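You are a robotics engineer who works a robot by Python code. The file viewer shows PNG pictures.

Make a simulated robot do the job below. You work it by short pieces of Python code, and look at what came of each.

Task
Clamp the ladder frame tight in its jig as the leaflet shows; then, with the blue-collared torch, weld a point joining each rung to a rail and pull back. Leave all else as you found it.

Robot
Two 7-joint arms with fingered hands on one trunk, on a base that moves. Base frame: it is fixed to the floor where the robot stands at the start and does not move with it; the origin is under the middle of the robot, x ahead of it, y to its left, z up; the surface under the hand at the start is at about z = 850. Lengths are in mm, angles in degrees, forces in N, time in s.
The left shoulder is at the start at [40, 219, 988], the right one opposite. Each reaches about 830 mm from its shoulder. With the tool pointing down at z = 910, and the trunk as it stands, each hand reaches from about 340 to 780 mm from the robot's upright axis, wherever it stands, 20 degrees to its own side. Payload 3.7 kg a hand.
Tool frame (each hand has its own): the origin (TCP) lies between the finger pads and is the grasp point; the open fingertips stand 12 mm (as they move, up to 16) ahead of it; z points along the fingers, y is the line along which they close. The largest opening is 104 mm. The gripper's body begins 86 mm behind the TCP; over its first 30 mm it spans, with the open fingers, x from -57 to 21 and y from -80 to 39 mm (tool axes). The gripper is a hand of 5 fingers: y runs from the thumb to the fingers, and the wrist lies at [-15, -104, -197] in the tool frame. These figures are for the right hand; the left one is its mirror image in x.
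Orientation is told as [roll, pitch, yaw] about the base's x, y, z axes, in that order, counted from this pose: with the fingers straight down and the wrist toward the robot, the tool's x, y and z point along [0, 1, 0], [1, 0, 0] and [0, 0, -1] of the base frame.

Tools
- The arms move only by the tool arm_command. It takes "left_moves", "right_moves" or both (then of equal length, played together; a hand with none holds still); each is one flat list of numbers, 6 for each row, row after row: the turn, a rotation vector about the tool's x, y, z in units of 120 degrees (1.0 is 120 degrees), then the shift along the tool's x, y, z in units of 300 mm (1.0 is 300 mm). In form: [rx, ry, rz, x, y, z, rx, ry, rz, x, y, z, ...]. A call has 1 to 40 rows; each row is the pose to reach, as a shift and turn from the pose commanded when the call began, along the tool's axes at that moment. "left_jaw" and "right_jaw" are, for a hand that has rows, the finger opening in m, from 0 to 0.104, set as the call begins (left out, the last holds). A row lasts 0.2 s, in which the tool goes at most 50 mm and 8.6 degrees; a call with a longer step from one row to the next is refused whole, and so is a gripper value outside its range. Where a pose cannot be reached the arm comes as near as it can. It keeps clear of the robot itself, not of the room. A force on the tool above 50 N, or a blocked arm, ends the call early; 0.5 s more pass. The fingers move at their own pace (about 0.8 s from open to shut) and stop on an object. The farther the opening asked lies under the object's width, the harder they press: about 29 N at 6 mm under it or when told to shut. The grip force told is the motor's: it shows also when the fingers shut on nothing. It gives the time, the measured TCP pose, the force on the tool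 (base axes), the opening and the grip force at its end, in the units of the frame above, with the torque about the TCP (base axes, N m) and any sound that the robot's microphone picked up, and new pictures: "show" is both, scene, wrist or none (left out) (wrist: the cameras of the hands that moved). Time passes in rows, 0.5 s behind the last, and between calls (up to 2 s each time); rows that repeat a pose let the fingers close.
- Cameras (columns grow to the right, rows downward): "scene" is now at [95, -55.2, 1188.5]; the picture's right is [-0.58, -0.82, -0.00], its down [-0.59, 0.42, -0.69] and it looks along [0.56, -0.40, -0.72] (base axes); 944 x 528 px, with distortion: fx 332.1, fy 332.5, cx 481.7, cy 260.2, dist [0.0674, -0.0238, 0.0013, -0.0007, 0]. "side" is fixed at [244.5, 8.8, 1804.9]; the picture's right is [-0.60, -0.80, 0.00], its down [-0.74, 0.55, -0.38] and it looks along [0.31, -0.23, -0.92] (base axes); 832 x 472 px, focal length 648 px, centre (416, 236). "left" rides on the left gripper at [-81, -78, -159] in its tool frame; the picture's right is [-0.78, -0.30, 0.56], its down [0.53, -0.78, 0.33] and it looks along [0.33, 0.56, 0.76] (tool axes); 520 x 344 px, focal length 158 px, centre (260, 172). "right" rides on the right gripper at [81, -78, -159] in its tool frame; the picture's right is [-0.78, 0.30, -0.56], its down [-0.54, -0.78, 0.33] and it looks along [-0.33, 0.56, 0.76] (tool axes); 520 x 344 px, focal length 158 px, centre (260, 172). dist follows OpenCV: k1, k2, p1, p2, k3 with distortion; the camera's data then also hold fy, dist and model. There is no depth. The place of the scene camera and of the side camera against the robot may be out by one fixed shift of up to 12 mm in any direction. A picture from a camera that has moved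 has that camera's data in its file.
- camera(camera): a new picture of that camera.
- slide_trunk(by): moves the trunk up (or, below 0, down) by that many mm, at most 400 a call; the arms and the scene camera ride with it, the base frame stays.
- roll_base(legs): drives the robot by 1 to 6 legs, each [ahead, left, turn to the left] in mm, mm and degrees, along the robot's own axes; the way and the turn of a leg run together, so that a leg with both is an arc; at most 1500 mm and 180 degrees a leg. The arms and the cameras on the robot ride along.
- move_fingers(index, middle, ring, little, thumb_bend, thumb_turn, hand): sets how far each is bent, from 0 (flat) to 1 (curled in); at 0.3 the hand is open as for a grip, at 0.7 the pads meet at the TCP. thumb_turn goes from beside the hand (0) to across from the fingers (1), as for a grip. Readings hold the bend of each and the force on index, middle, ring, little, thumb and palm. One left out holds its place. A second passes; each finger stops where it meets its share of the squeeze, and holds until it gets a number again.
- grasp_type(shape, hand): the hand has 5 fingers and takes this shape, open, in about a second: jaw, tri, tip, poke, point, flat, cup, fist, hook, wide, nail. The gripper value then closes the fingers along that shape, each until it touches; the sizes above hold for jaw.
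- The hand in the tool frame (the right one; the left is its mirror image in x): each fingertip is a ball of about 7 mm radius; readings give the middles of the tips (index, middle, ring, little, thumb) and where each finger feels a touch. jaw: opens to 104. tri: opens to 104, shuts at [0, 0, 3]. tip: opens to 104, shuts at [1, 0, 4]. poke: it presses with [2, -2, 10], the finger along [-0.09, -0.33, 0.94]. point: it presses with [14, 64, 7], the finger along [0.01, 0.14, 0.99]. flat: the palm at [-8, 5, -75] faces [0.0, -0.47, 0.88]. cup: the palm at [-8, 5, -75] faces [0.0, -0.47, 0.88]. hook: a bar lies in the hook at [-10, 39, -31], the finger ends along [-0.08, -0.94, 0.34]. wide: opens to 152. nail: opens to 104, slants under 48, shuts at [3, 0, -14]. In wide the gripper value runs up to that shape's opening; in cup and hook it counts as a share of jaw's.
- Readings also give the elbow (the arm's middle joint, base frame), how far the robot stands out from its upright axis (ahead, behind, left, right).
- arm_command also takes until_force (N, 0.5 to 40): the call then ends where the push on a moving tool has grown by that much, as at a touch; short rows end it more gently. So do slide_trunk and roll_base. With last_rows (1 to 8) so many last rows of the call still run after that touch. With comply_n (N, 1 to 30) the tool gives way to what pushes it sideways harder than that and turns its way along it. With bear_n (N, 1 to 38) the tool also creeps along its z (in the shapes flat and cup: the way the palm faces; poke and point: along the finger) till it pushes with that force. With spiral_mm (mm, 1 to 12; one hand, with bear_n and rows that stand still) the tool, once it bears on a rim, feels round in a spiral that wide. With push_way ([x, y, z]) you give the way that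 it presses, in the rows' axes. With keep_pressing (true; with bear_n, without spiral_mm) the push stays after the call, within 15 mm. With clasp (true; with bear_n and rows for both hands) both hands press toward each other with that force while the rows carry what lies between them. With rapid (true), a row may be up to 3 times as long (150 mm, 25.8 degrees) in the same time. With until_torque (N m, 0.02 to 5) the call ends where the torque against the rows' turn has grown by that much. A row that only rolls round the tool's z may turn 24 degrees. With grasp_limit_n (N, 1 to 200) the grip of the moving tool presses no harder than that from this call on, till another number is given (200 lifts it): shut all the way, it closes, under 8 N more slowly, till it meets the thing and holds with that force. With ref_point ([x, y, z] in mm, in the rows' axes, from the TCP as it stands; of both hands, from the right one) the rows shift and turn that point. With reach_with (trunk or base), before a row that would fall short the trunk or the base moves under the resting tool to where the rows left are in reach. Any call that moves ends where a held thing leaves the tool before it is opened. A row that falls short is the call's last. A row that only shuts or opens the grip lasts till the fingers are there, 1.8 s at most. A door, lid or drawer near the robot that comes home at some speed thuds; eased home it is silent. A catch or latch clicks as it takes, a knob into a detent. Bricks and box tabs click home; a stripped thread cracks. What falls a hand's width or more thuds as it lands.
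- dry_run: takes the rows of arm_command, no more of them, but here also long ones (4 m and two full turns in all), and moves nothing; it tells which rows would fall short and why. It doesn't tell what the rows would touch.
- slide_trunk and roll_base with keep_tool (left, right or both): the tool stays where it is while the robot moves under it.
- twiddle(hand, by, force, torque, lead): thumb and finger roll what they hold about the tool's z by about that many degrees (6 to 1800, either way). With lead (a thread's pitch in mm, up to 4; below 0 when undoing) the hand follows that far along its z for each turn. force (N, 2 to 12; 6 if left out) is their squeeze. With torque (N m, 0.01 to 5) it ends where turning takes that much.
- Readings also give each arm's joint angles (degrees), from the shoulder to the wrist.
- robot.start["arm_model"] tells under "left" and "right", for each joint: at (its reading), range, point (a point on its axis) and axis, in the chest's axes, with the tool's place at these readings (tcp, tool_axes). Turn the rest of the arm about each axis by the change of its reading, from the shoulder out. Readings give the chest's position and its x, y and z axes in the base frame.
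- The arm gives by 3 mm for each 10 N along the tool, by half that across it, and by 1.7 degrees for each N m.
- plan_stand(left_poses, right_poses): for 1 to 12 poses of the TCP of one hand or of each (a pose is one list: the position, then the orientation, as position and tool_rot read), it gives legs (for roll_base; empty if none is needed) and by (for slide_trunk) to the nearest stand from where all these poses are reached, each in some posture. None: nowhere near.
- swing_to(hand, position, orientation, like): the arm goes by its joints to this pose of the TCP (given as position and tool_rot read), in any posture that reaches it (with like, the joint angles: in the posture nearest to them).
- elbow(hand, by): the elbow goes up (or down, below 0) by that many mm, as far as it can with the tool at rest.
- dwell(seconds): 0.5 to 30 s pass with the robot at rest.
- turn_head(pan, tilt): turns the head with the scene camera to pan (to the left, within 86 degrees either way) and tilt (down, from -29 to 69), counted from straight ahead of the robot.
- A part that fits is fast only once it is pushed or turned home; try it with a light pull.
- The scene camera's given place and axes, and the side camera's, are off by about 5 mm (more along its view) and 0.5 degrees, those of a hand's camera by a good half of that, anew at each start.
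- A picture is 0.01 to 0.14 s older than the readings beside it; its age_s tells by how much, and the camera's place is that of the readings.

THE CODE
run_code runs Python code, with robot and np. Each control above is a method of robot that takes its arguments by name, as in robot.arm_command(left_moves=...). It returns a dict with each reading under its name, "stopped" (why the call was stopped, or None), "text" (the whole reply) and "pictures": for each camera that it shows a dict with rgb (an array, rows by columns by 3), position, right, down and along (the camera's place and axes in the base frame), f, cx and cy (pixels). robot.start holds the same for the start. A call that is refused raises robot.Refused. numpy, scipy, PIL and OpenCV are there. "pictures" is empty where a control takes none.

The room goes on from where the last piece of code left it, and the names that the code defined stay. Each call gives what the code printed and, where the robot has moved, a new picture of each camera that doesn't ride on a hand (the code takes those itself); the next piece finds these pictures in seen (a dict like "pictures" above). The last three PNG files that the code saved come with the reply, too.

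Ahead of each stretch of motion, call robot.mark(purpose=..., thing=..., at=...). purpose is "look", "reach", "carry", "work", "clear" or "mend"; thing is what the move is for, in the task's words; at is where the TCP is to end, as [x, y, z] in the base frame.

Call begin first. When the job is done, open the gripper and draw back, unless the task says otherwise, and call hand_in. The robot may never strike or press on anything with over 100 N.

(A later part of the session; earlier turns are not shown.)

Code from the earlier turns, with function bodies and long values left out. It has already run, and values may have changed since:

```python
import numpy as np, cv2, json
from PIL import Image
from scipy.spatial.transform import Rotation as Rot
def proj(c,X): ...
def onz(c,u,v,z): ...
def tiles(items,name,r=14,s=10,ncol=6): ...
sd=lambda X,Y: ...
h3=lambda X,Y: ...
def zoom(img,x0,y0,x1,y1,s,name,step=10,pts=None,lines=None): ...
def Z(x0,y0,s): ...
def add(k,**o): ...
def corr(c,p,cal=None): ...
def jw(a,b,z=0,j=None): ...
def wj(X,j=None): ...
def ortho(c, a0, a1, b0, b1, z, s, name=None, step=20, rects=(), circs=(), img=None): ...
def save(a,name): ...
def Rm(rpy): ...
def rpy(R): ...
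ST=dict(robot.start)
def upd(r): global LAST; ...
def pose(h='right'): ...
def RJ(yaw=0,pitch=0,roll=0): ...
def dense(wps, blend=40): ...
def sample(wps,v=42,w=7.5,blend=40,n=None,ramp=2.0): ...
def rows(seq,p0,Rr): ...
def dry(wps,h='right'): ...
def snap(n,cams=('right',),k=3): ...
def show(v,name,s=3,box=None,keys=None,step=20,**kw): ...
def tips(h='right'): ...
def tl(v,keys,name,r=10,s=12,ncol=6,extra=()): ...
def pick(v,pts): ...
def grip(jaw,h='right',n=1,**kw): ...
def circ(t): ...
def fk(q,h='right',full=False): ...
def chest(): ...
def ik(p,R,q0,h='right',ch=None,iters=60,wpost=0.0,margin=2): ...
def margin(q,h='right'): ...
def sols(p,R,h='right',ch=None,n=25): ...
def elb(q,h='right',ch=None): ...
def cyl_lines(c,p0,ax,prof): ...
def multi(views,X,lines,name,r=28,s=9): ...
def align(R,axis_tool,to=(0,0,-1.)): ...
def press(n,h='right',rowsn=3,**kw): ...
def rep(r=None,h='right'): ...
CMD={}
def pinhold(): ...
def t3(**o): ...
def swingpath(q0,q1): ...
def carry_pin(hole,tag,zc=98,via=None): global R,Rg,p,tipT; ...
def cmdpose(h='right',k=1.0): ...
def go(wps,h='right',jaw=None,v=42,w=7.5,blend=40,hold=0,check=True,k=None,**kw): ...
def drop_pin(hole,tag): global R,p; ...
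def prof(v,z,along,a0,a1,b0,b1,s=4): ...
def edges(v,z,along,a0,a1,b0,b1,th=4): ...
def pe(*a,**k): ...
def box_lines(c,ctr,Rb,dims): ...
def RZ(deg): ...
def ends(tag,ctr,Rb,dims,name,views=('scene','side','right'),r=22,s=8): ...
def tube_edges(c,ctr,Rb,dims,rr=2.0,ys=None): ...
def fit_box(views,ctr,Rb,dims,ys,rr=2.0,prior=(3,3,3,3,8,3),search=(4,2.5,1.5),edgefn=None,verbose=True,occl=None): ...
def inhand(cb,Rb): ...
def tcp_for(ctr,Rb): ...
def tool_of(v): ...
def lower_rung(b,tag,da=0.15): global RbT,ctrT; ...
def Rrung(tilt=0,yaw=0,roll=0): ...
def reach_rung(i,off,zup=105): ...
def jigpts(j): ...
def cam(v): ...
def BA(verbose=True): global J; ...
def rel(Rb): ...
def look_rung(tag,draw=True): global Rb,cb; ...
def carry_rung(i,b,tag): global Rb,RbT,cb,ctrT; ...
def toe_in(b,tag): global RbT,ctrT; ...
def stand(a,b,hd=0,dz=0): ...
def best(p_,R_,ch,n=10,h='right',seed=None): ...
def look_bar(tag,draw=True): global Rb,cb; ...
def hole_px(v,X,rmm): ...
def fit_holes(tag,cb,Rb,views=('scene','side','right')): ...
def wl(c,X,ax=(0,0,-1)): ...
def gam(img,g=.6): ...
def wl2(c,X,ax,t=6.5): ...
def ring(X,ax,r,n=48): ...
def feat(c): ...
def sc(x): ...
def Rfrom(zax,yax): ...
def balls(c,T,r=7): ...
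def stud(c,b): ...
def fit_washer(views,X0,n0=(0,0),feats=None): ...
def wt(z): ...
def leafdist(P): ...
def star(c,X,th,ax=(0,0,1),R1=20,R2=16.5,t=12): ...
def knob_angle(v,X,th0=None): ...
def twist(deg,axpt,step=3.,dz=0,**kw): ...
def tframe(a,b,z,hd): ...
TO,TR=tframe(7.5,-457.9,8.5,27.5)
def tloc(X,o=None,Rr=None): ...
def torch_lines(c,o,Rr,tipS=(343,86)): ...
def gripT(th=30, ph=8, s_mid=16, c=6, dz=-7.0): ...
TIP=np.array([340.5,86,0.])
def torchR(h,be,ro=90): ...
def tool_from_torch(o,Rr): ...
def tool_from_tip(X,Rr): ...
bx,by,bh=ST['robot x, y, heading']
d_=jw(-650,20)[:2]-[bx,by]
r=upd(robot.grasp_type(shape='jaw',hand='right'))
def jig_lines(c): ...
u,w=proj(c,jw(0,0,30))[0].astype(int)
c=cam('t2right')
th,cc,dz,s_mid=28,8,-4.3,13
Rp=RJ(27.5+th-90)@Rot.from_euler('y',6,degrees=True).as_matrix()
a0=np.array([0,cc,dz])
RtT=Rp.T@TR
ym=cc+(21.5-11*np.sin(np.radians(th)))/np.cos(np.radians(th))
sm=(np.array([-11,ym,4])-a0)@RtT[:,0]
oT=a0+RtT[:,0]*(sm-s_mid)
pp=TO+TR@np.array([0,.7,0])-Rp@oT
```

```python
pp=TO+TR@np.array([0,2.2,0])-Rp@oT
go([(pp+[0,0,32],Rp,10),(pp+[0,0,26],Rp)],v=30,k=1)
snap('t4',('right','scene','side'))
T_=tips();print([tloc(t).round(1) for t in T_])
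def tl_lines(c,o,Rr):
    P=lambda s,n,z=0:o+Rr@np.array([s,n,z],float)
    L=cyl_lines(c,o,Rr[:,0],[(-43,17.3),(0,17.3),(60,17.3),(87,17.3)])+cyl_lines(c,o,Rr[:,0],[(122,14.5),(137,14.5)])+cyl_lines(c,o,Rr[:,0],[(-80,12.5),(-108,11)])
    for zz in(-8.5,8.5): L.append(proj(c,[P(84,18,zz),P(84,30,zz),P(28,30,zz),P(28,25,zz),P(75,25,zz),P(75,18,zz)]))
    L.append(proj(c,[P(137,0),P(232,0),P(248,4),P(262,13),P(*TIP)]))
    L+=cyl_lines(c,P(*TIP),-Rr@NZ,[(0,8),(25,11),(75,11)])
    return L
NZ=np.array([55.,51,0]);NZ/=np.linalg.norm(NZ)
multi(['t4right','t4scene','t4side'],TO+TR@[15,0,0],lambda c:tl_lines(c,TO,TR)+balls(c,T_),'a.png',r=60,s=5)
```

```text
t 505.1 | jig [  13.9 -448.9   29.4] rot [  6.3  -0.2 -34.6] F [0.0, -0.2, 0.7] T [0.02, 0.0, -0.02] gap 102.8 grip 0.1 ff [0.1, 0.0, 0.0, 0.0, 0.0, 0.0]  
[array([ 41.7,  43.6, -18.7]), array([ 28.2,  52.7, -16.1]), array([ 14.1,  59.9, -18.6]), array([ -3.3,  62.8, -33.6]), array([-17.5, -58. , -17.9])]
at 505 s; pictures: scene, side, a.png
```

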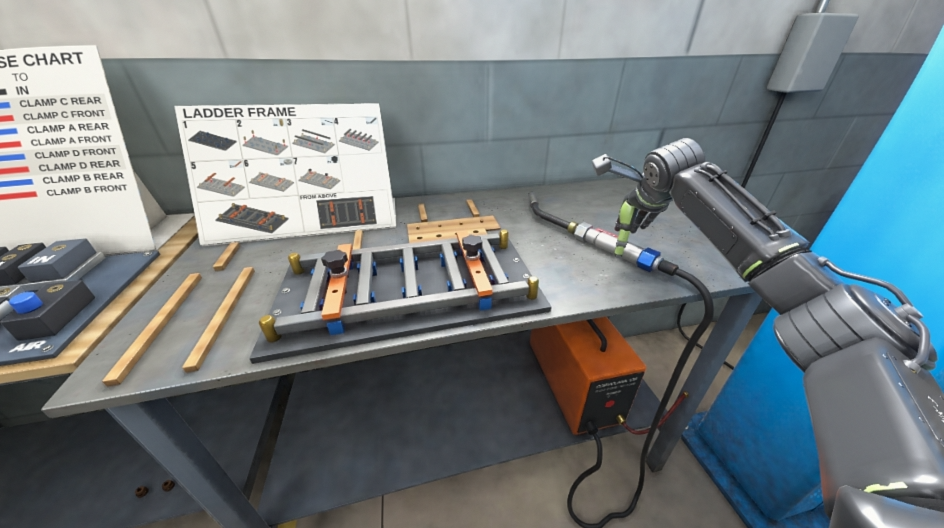

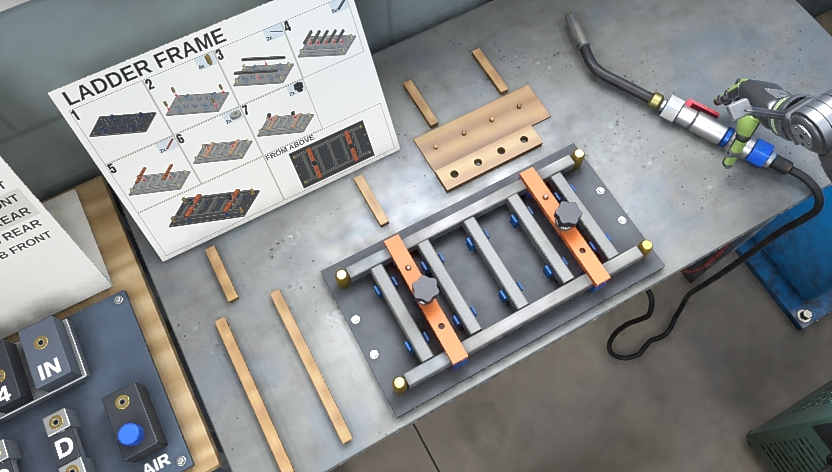

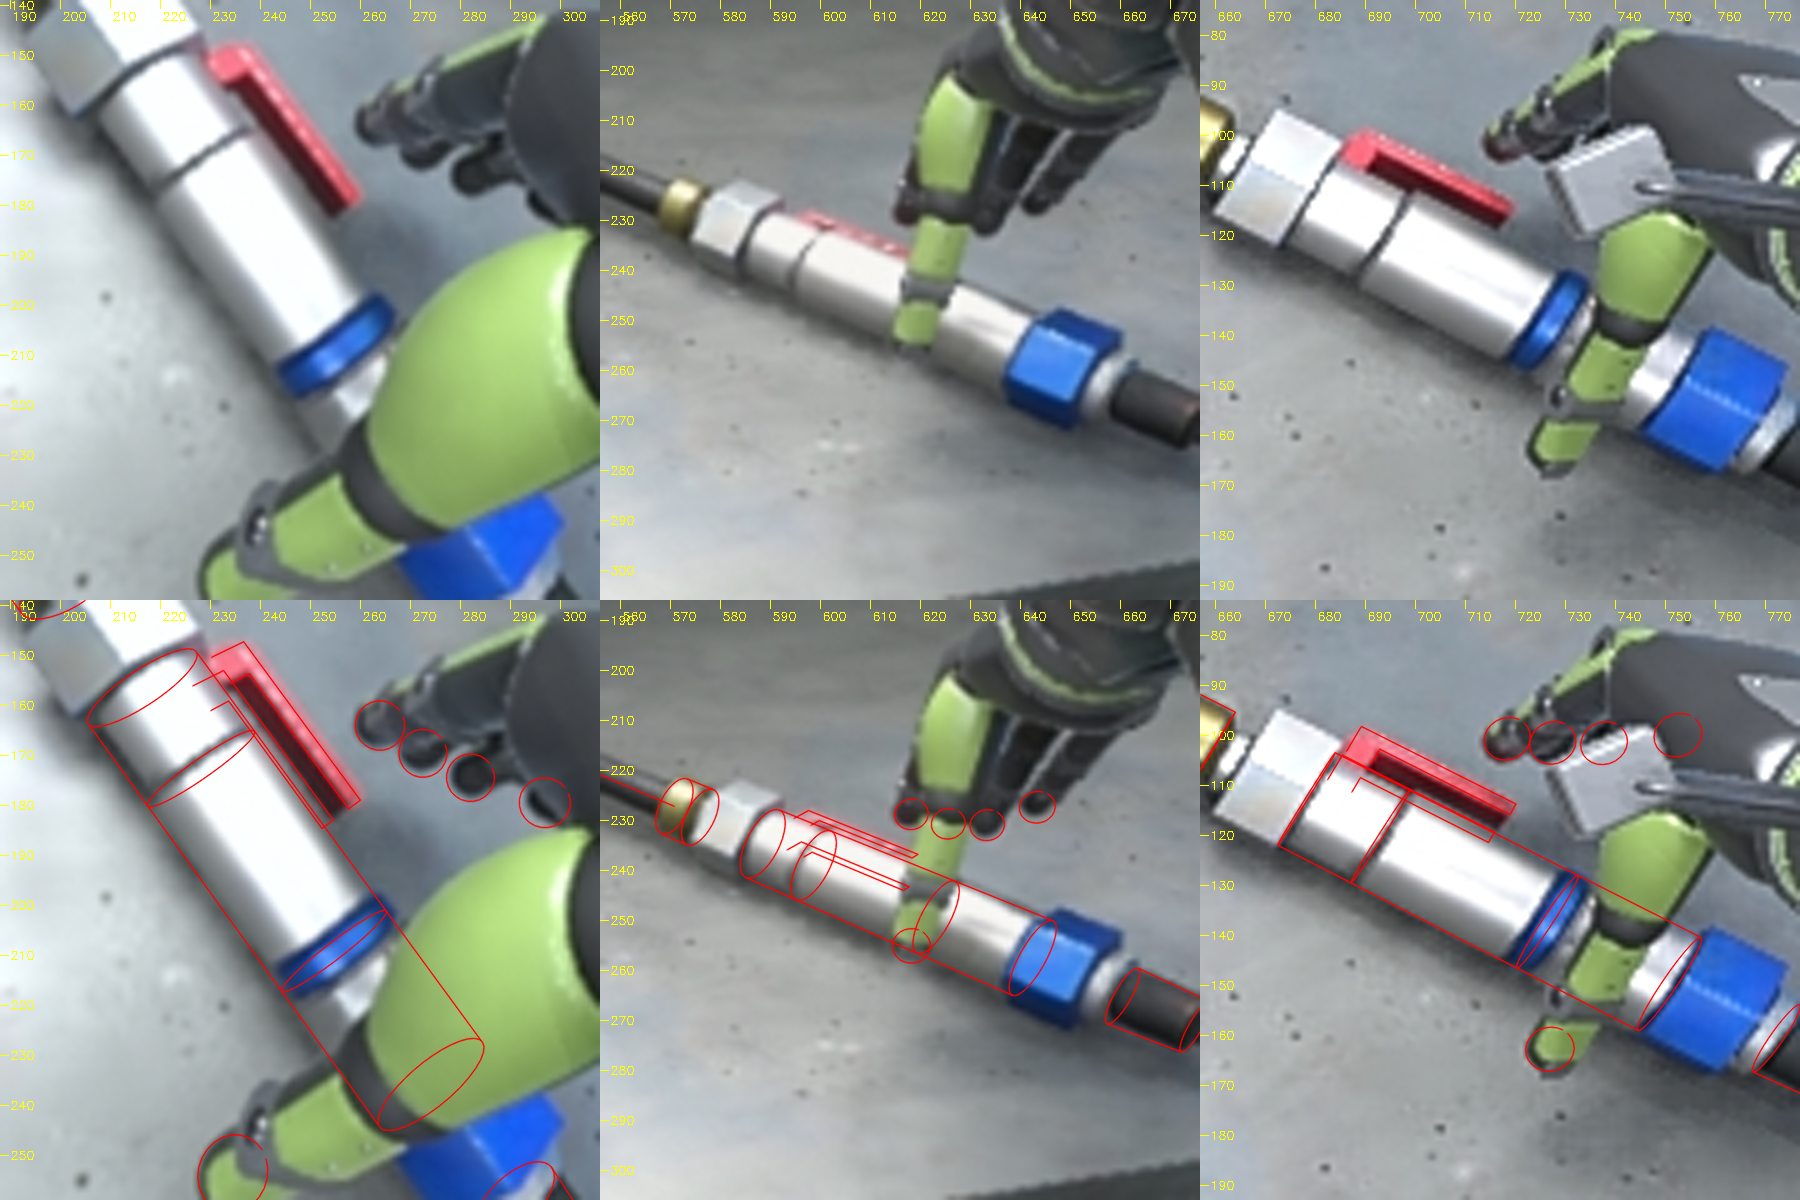

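```python
p,R=cmdpose(k=.7)
go([(pp+[0,0,-.3]-TR@np.array([0,.8,0]),Rp)],v=6,until_force=3,k=.7)
print([tloc(t).round(1) for t in tips()])
def fing(**kw):
    r=upd(robot.move_fingers(hand='right',**kw));rep(r);fst();return r
def fst():
    print('   bend',ST['right_bend'],'tips',ST['right_fingertips']);print('   touch',LAST.get('right_touch'))
    s=[l for l in LAST['text'].split('\n') if 'sound' in l or 'hear' in l or 'micro' in l]
    if s: print('   SOUND',s)
if not LAST.get('stopped'):
    fing(middle=.72,ring=.66,little=.70,thumb_bend=.75)
    print([tloc(t).round(1) for t in tips()])
snap('t5',('right','scene','side'))
T_=tips()
multi(['t5right','t5scene','t5side'],TO+TR@[15,0,0],lambda c:tl_lines(c,TO,TR)+balls(c,T_),'a.png',r=60,s=5)
```

```text
t 507.0 | jig [  11.4 -448.7    6.3] rot [  5.9  -0.2 -34.5] F [1.4, -1.7, 2.2] T [-0.04, -0.05, -0.05] gap 102.8 grip 0.1 ff [2.6, 0.1, 0.0, 0.0, 0.0, 0.0]  
     {'right_touch': [[9.1, 47.1, -7.6], None, None, None, None]}
[array([40.1, 41. ,  4.3]), array([26.2, 51.4,  6.9]), array([12.1, 58.5,  4.4]), array([ -5.2,  61.4, -10.8]), array([-19.6, -59.3,   5.2])]
t 508.3 | jig [  10.4 -447.9    6. ] rot [  5.8   0.  -34.3] F [-2.4, 0.0, 1.9] T [-0.04, -0.05, 0.18] gap 49.9 grip 18.7 ff [3.2, 7.4, 7.3, 0.1, 19.5, 0.0]  
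     {'right_mean force': [-0.38, -0.46, 1.78], 'right_touch': [[8.4, 48.1, -7.5], [-9.7, 25.0, 5.9], [-25.9, 18.6, 1.1], None, [6.6, -2.8, 2.0]], 'heard': 'click'}
   bend [0.3, 0.52, 0.57, 0.63, 0.74, 0.98] tips [[6.0, 58.2, 3.0], [-12.8, 28.9, 7.7], [-27.7, 21.9, 2.9], [-44.6, 15.2, -9.9], [7.9, -6.9, 3.4]]
   touch [[8.4, 48.1, -7.5], [-9.7, 25.0, 5.9], [-25.9, 18.6, 1.1], None, [6.6, -2.8, 2.0]]
   SOUND ['heard: click']
[array([40.2, 40.8,  4.9]), array([10.3, 23.6, 11.5]), array([-6.5, 24.7,  8.2]), array([-25.6,  27.3,  -2.8]), array([ 11.2, -17.5,   5.1])]
at 508 s; pictures: scene, side, a.png
```

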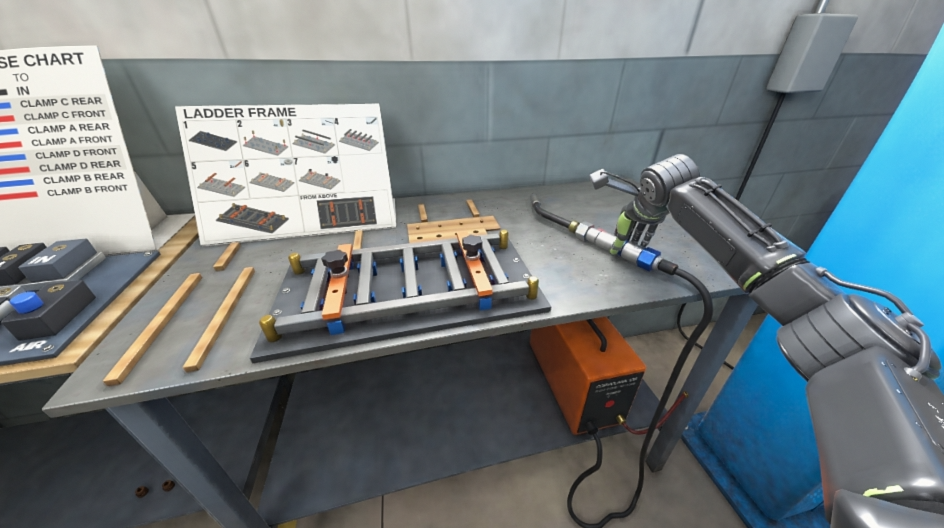

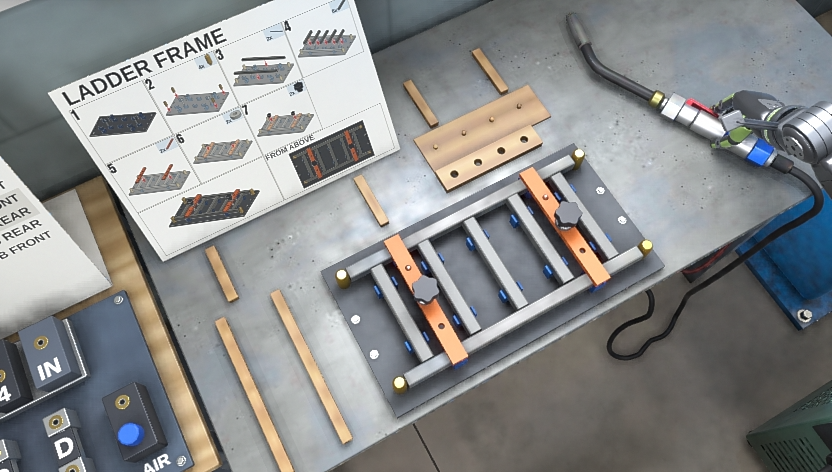

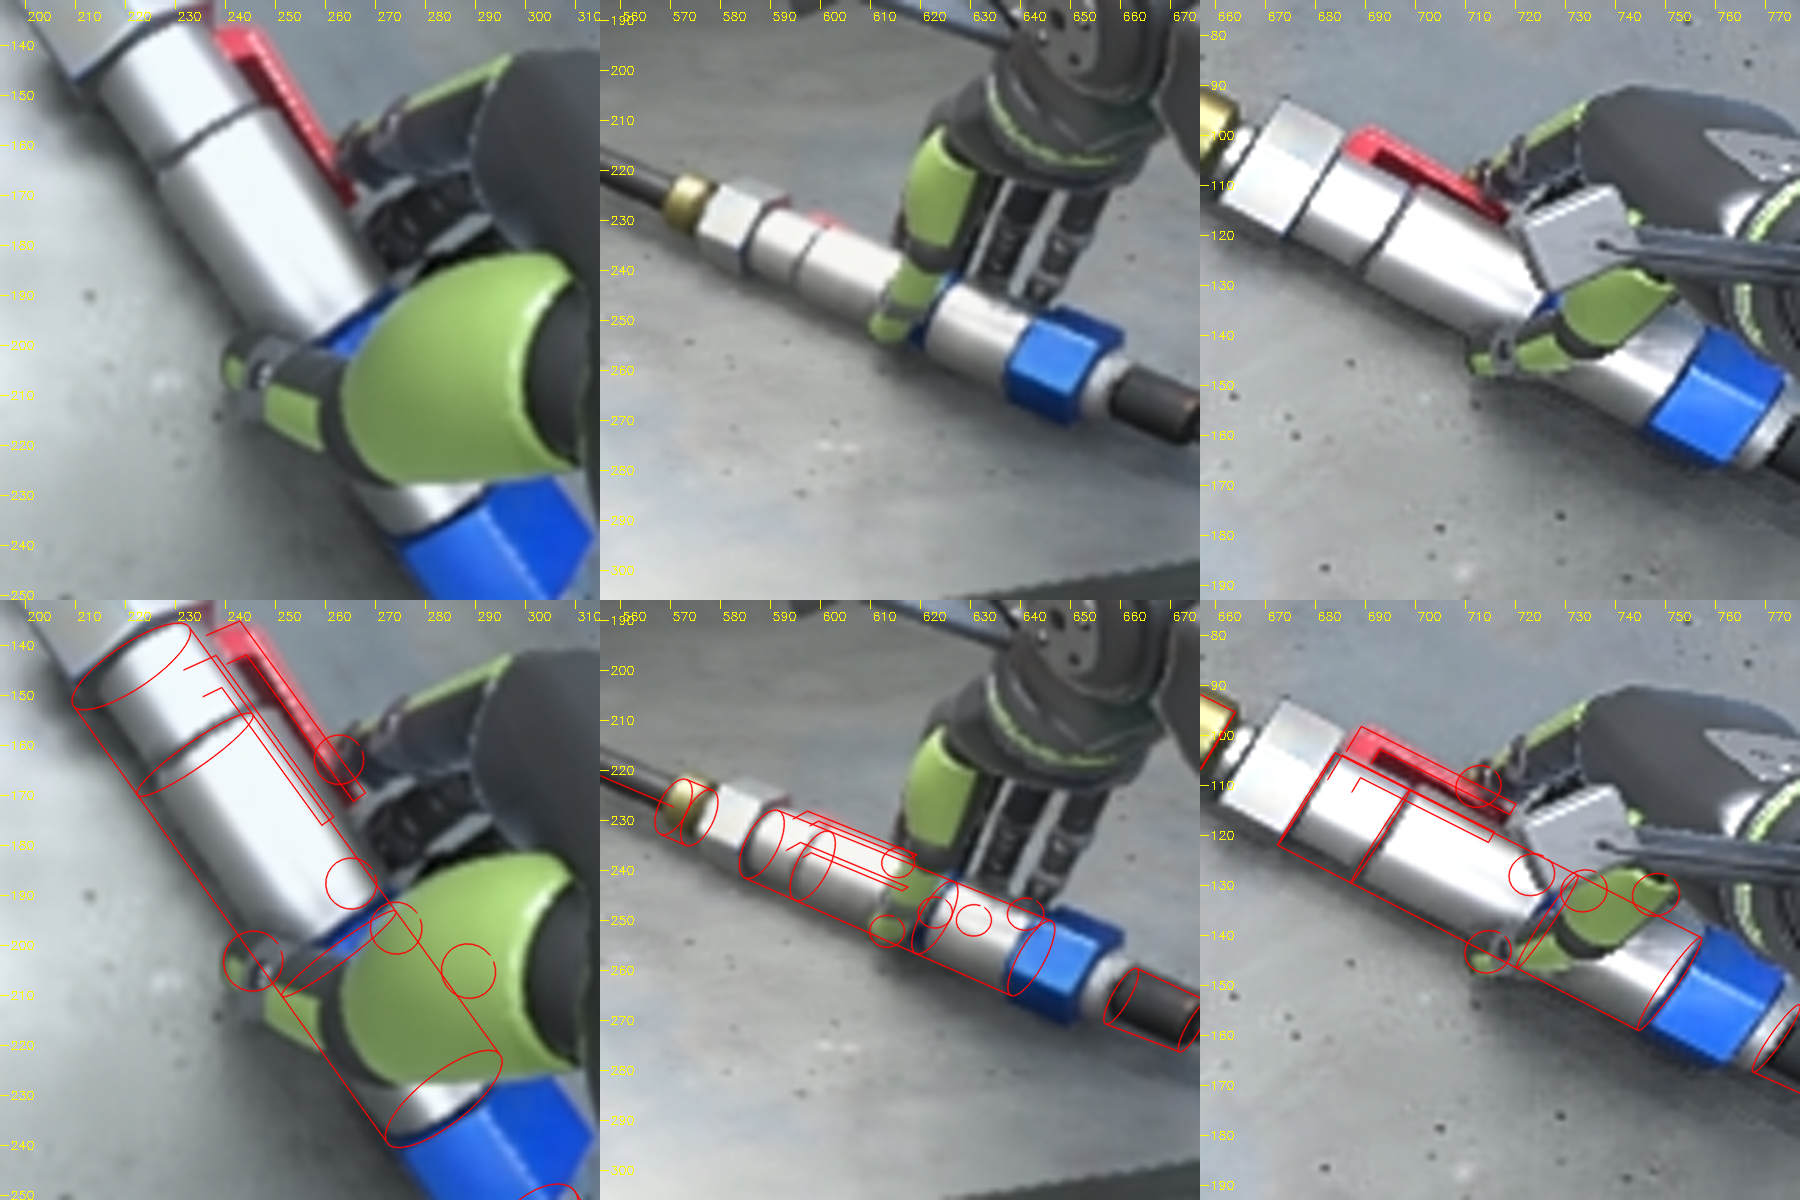

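```python
robot.mark(purpose='mend',thing='torch trigger (touched by the index)',at=[float(x) for x in pose()[0]])
fing(index=.14)
print([tloc(t).round(1) for t in tips()])
snap('t6',('right','scene','side'))
T_=tips()
multi(['t6right','t6scene','t6side'],TO+TR@[15,0,0],lambda c:tl_lines(c,TO,TR)+balls(c,T_),'a.png',r=60,s=5)
multi(['t6right','t6scene','t6side'],TO+TR@TIP,lambda c:tl_lines(c,TO,TR),'b.png',r=30,s=10)
```

```text
t 509.3 | jig [  10.9 -448.6    4.3] rot [  5.8   0.  -34.2] F [0.3, -0.4, 0.4] T [-0.05, -0.02, 0.17] gap 68.5 grip 18.5 ff [0.0, 6.4, 5.1, 7.0, 19.0, 0.1]  
     {'right_mean force': [-1.55, 0.66, 1.22], 'right_touch': [None, [-10.7, 21.0, 4.4], [-26.5, 13.3, -0.1], [-40.9, 2.9, -11.4], [4.1, -9.0, 1.4]]}
   bend [0.19, 0.55, 0.62, 0.71, 0.72, 0.99] tips [[9.4, 72.6, -3.6], [-13.1, 25.0, 5.7], [-29.0, 17.3, 0.9], [-43.0, 5.7, -12.9], [7.5, -10.3, 3.9]]
   touch [None, [-10.7, 21.0, 4.4], [-26.5, 13.3, -0.1], [-40.9, 2.9, -11.4], [4.1, -9.0, 1.4]]
[array([49.7, 52.9, -0.3]), array([ 8.2, 21.2, 11.2]), array([-9.8, 22.2,  8. ]), array([-28.8,  19.2,  -4.3]), array([  9.4, -19.5,   7.3])]
at 509 s; pictures: scene, side, a.png, b.png
```

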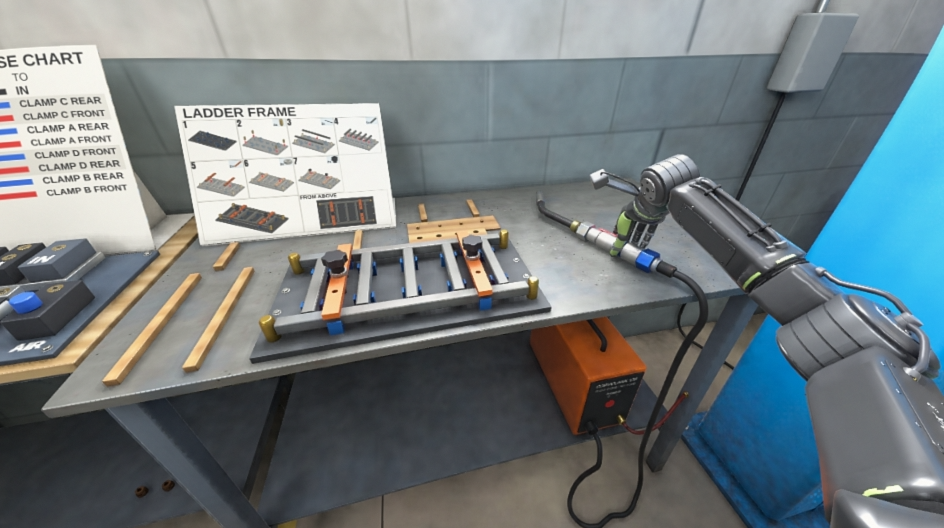

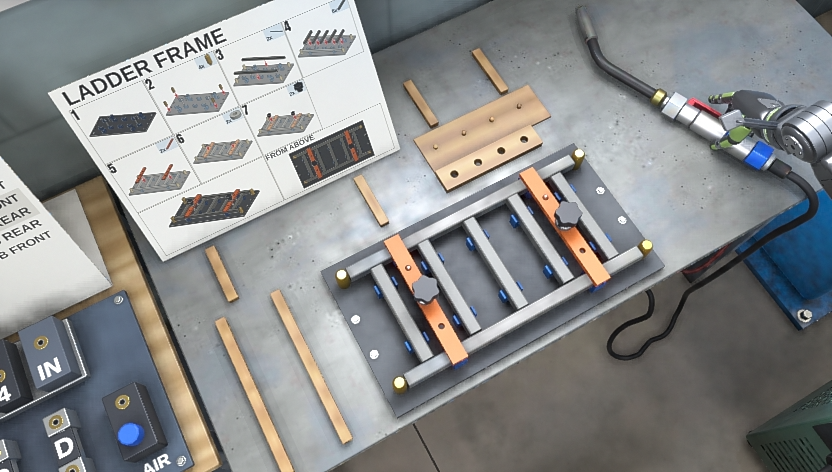

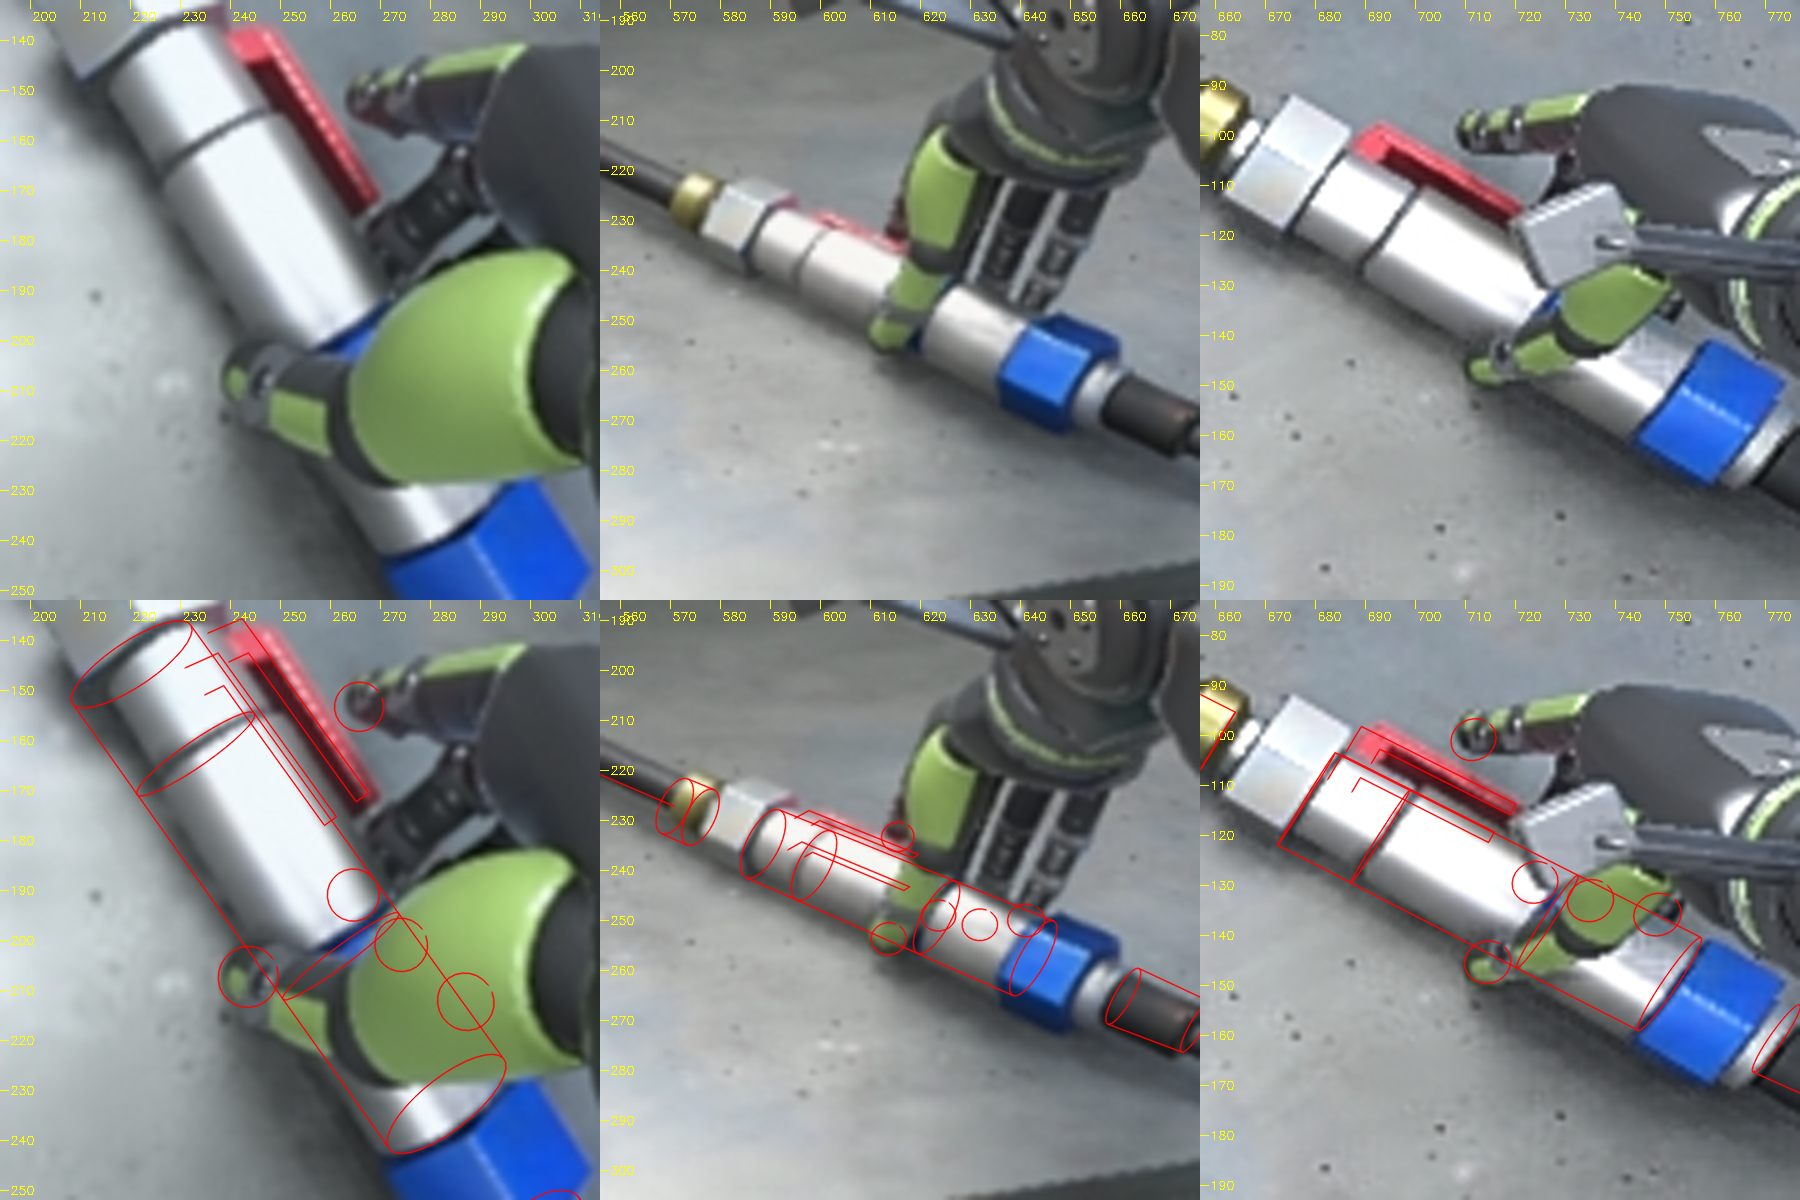

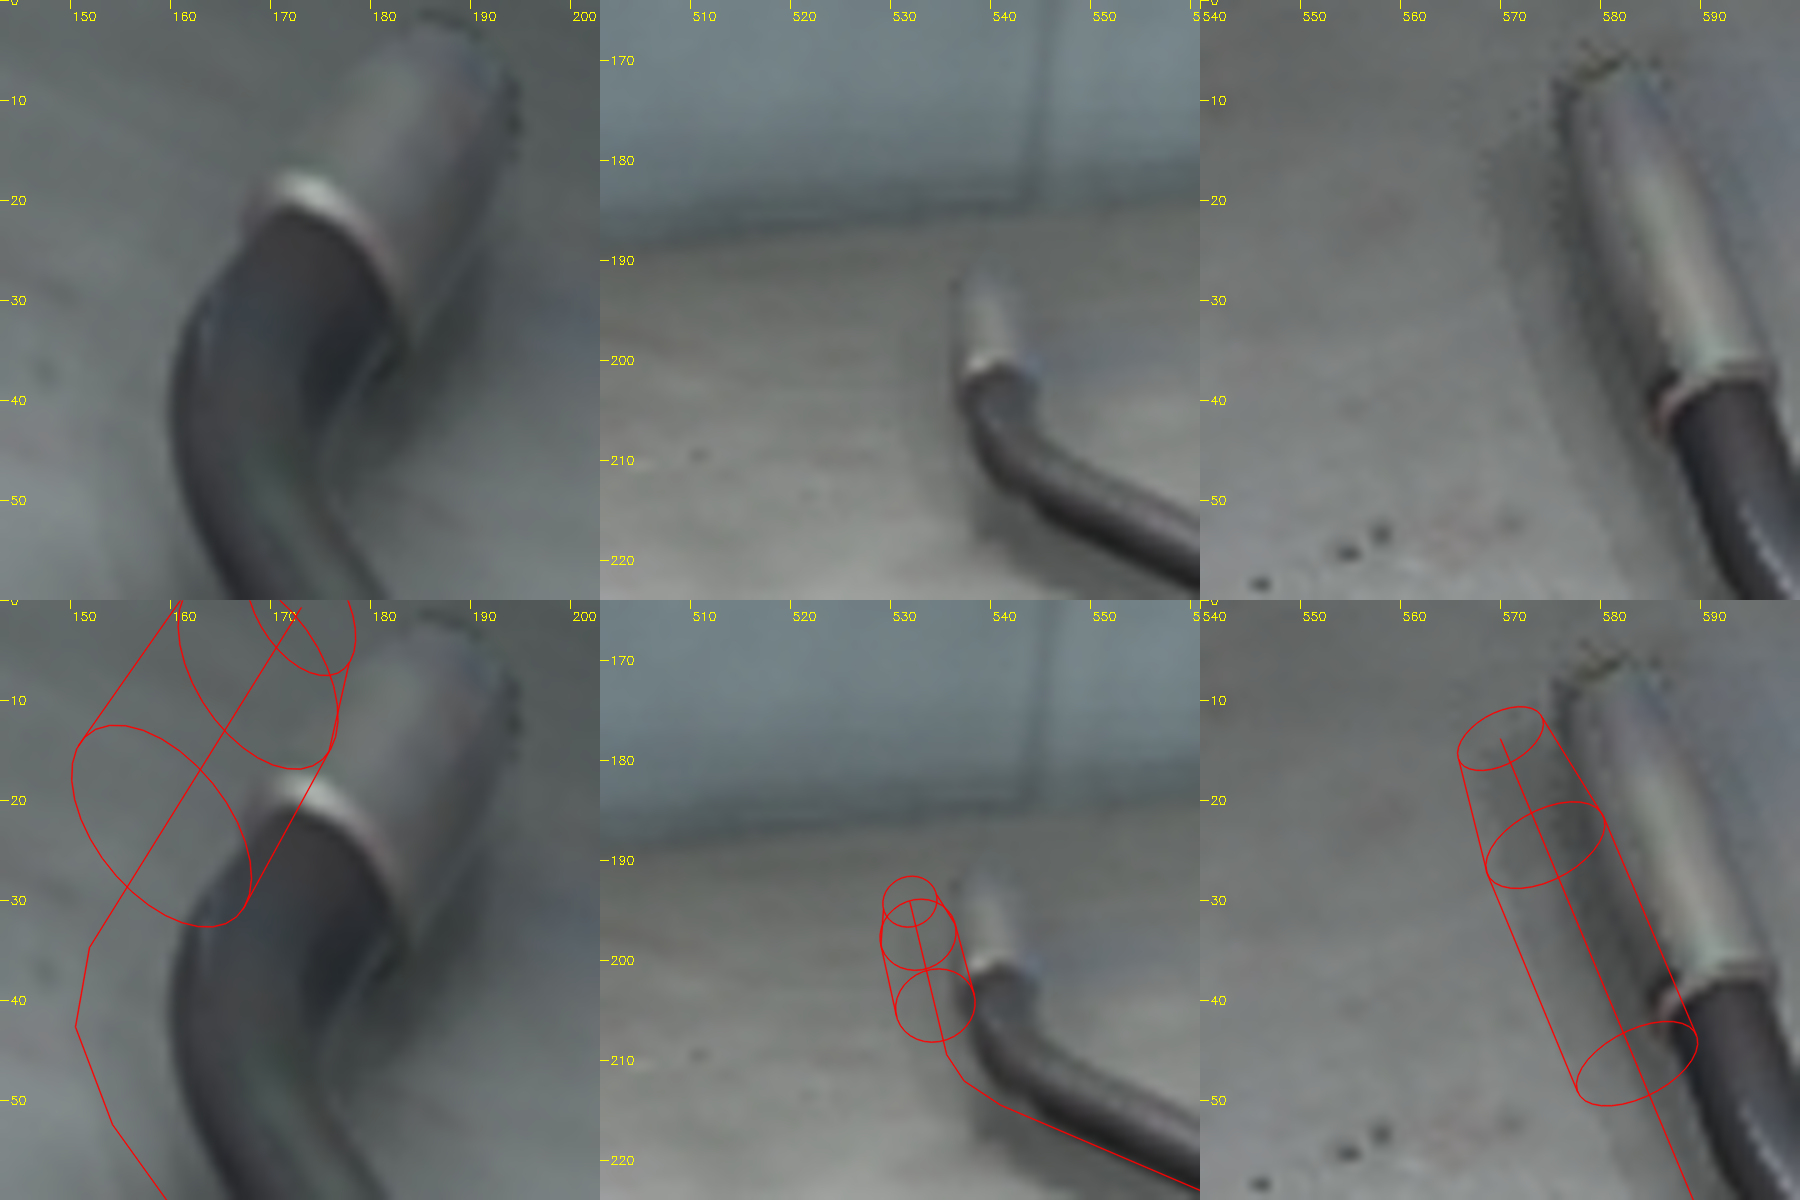

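```python
robot.mark(purpose='carry',thing='blue-collared torch',at=[float(x) for x in jw(-215,-190,255)])
fing(thumb_bend=.84,ring=.64)
p,R=pose();CMD['right']=None
go([(p+[0,0,16],R)],v=5,hold=2,k=.3);fst()
print('mean F',LAST.get('right_mean force'))
snap('t7',('right','scene','side'))
T_=tips();p2,R2=pose()
o_=p2+R2@oT;R_=R2@RtT
Image.fromarray(zoom(gam(cam('t7side')['rgb'],.8),545,0,830,200,6,None,lines=tl_lines(cam('t7side'),o_,R_))).save('p1.png')
Image.fromarray(zoom(gam(cam('t7scene')['rgb'],.8),510,150,730,300,8,None,lines=tl_lines(cam('t7scene'),o_,R_))).save('p2.png')
Image.fromarray(zoom(gam(cam('t7right')['rgb'],.8),130,0,350,300,5,None,lines=tl_lines(cam('t7right'),o_,R_))).save('p3.png')
```

```text
t 510.3 | jig [  10.  -448.8    3. ] rot [  5.9   0.2 -34.5] F [-2.2, -1.4, -0.5] T [0.05, 0.04, 0.08] gap 71.1 grip 21.5 ff [0.0, 8.3, 12.0, 0.6, 21.5, 0.0]  
     {'right_mean force': [-1.91, 0.48, 0.15], 'right_touch': [None, [-9.6, 23.6, 4.2], [-24.4, 16.7, -1.7], [-41.0, 7.1, -10.3], [5.4, -4.4, 1.0]]}
   bend [0.15, 0.54, 0.61, 0.68, 0.7, 0.98] tips [[8.0, 78.3, -8.6], [-12.4, 26.8, 5.6], [-25.7, 20.2, -0.3], [-44.1, 11.5, -12.6], [7.5, -6.3, 2.4]]
   touch [None, [-9.6, 23.6, 4.2], [-24.4, 16.7, -1.7], [-41.0, 7.1, -10.3], [5.4, -4.4, 1.0]]
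t 512.8 | jig [  11.1 -447.7   21.4] rot [  5.9   0.4 -34.4] F [0.3, -0.4, -10.3] T [0.09, 0.08, 0.04] gap 71.0 grip 22.1 ff [0.0, 10.0, 11.7, 0.6, 21.0, 0.0]  
     {'right_mean force': [-0.07, -0.33, -9.53], 'right_touch': [None, [-10.0, 22.8, 4.6], [-24.2, 16.6, -0.9], [-39.5, 6.2, -9.9], [7.2, -4.4, 0.2]]}
   bend [0.15, 0.54, 0.61, 0.69, 0.7, 0.98] tips [[8.0, 78.3, -8.6], [-11.4, 26.1, 5.9], [-25.4, 18.6, 0.1], [-43.4, 11.0, -11.5], [8.6, -7.2, 2.4]]
   touch [None, [-10.0, 22.8, 4.6], [-24.2, 16.6, -0.9], [-39.5, 6.2, -9.9], [7.2, -4.4, 0.2]]
mean F [-0.07, -0.33, -9.53]
at 513 s; pictures: scene, side, p1.png, p2.png, p3.png
```

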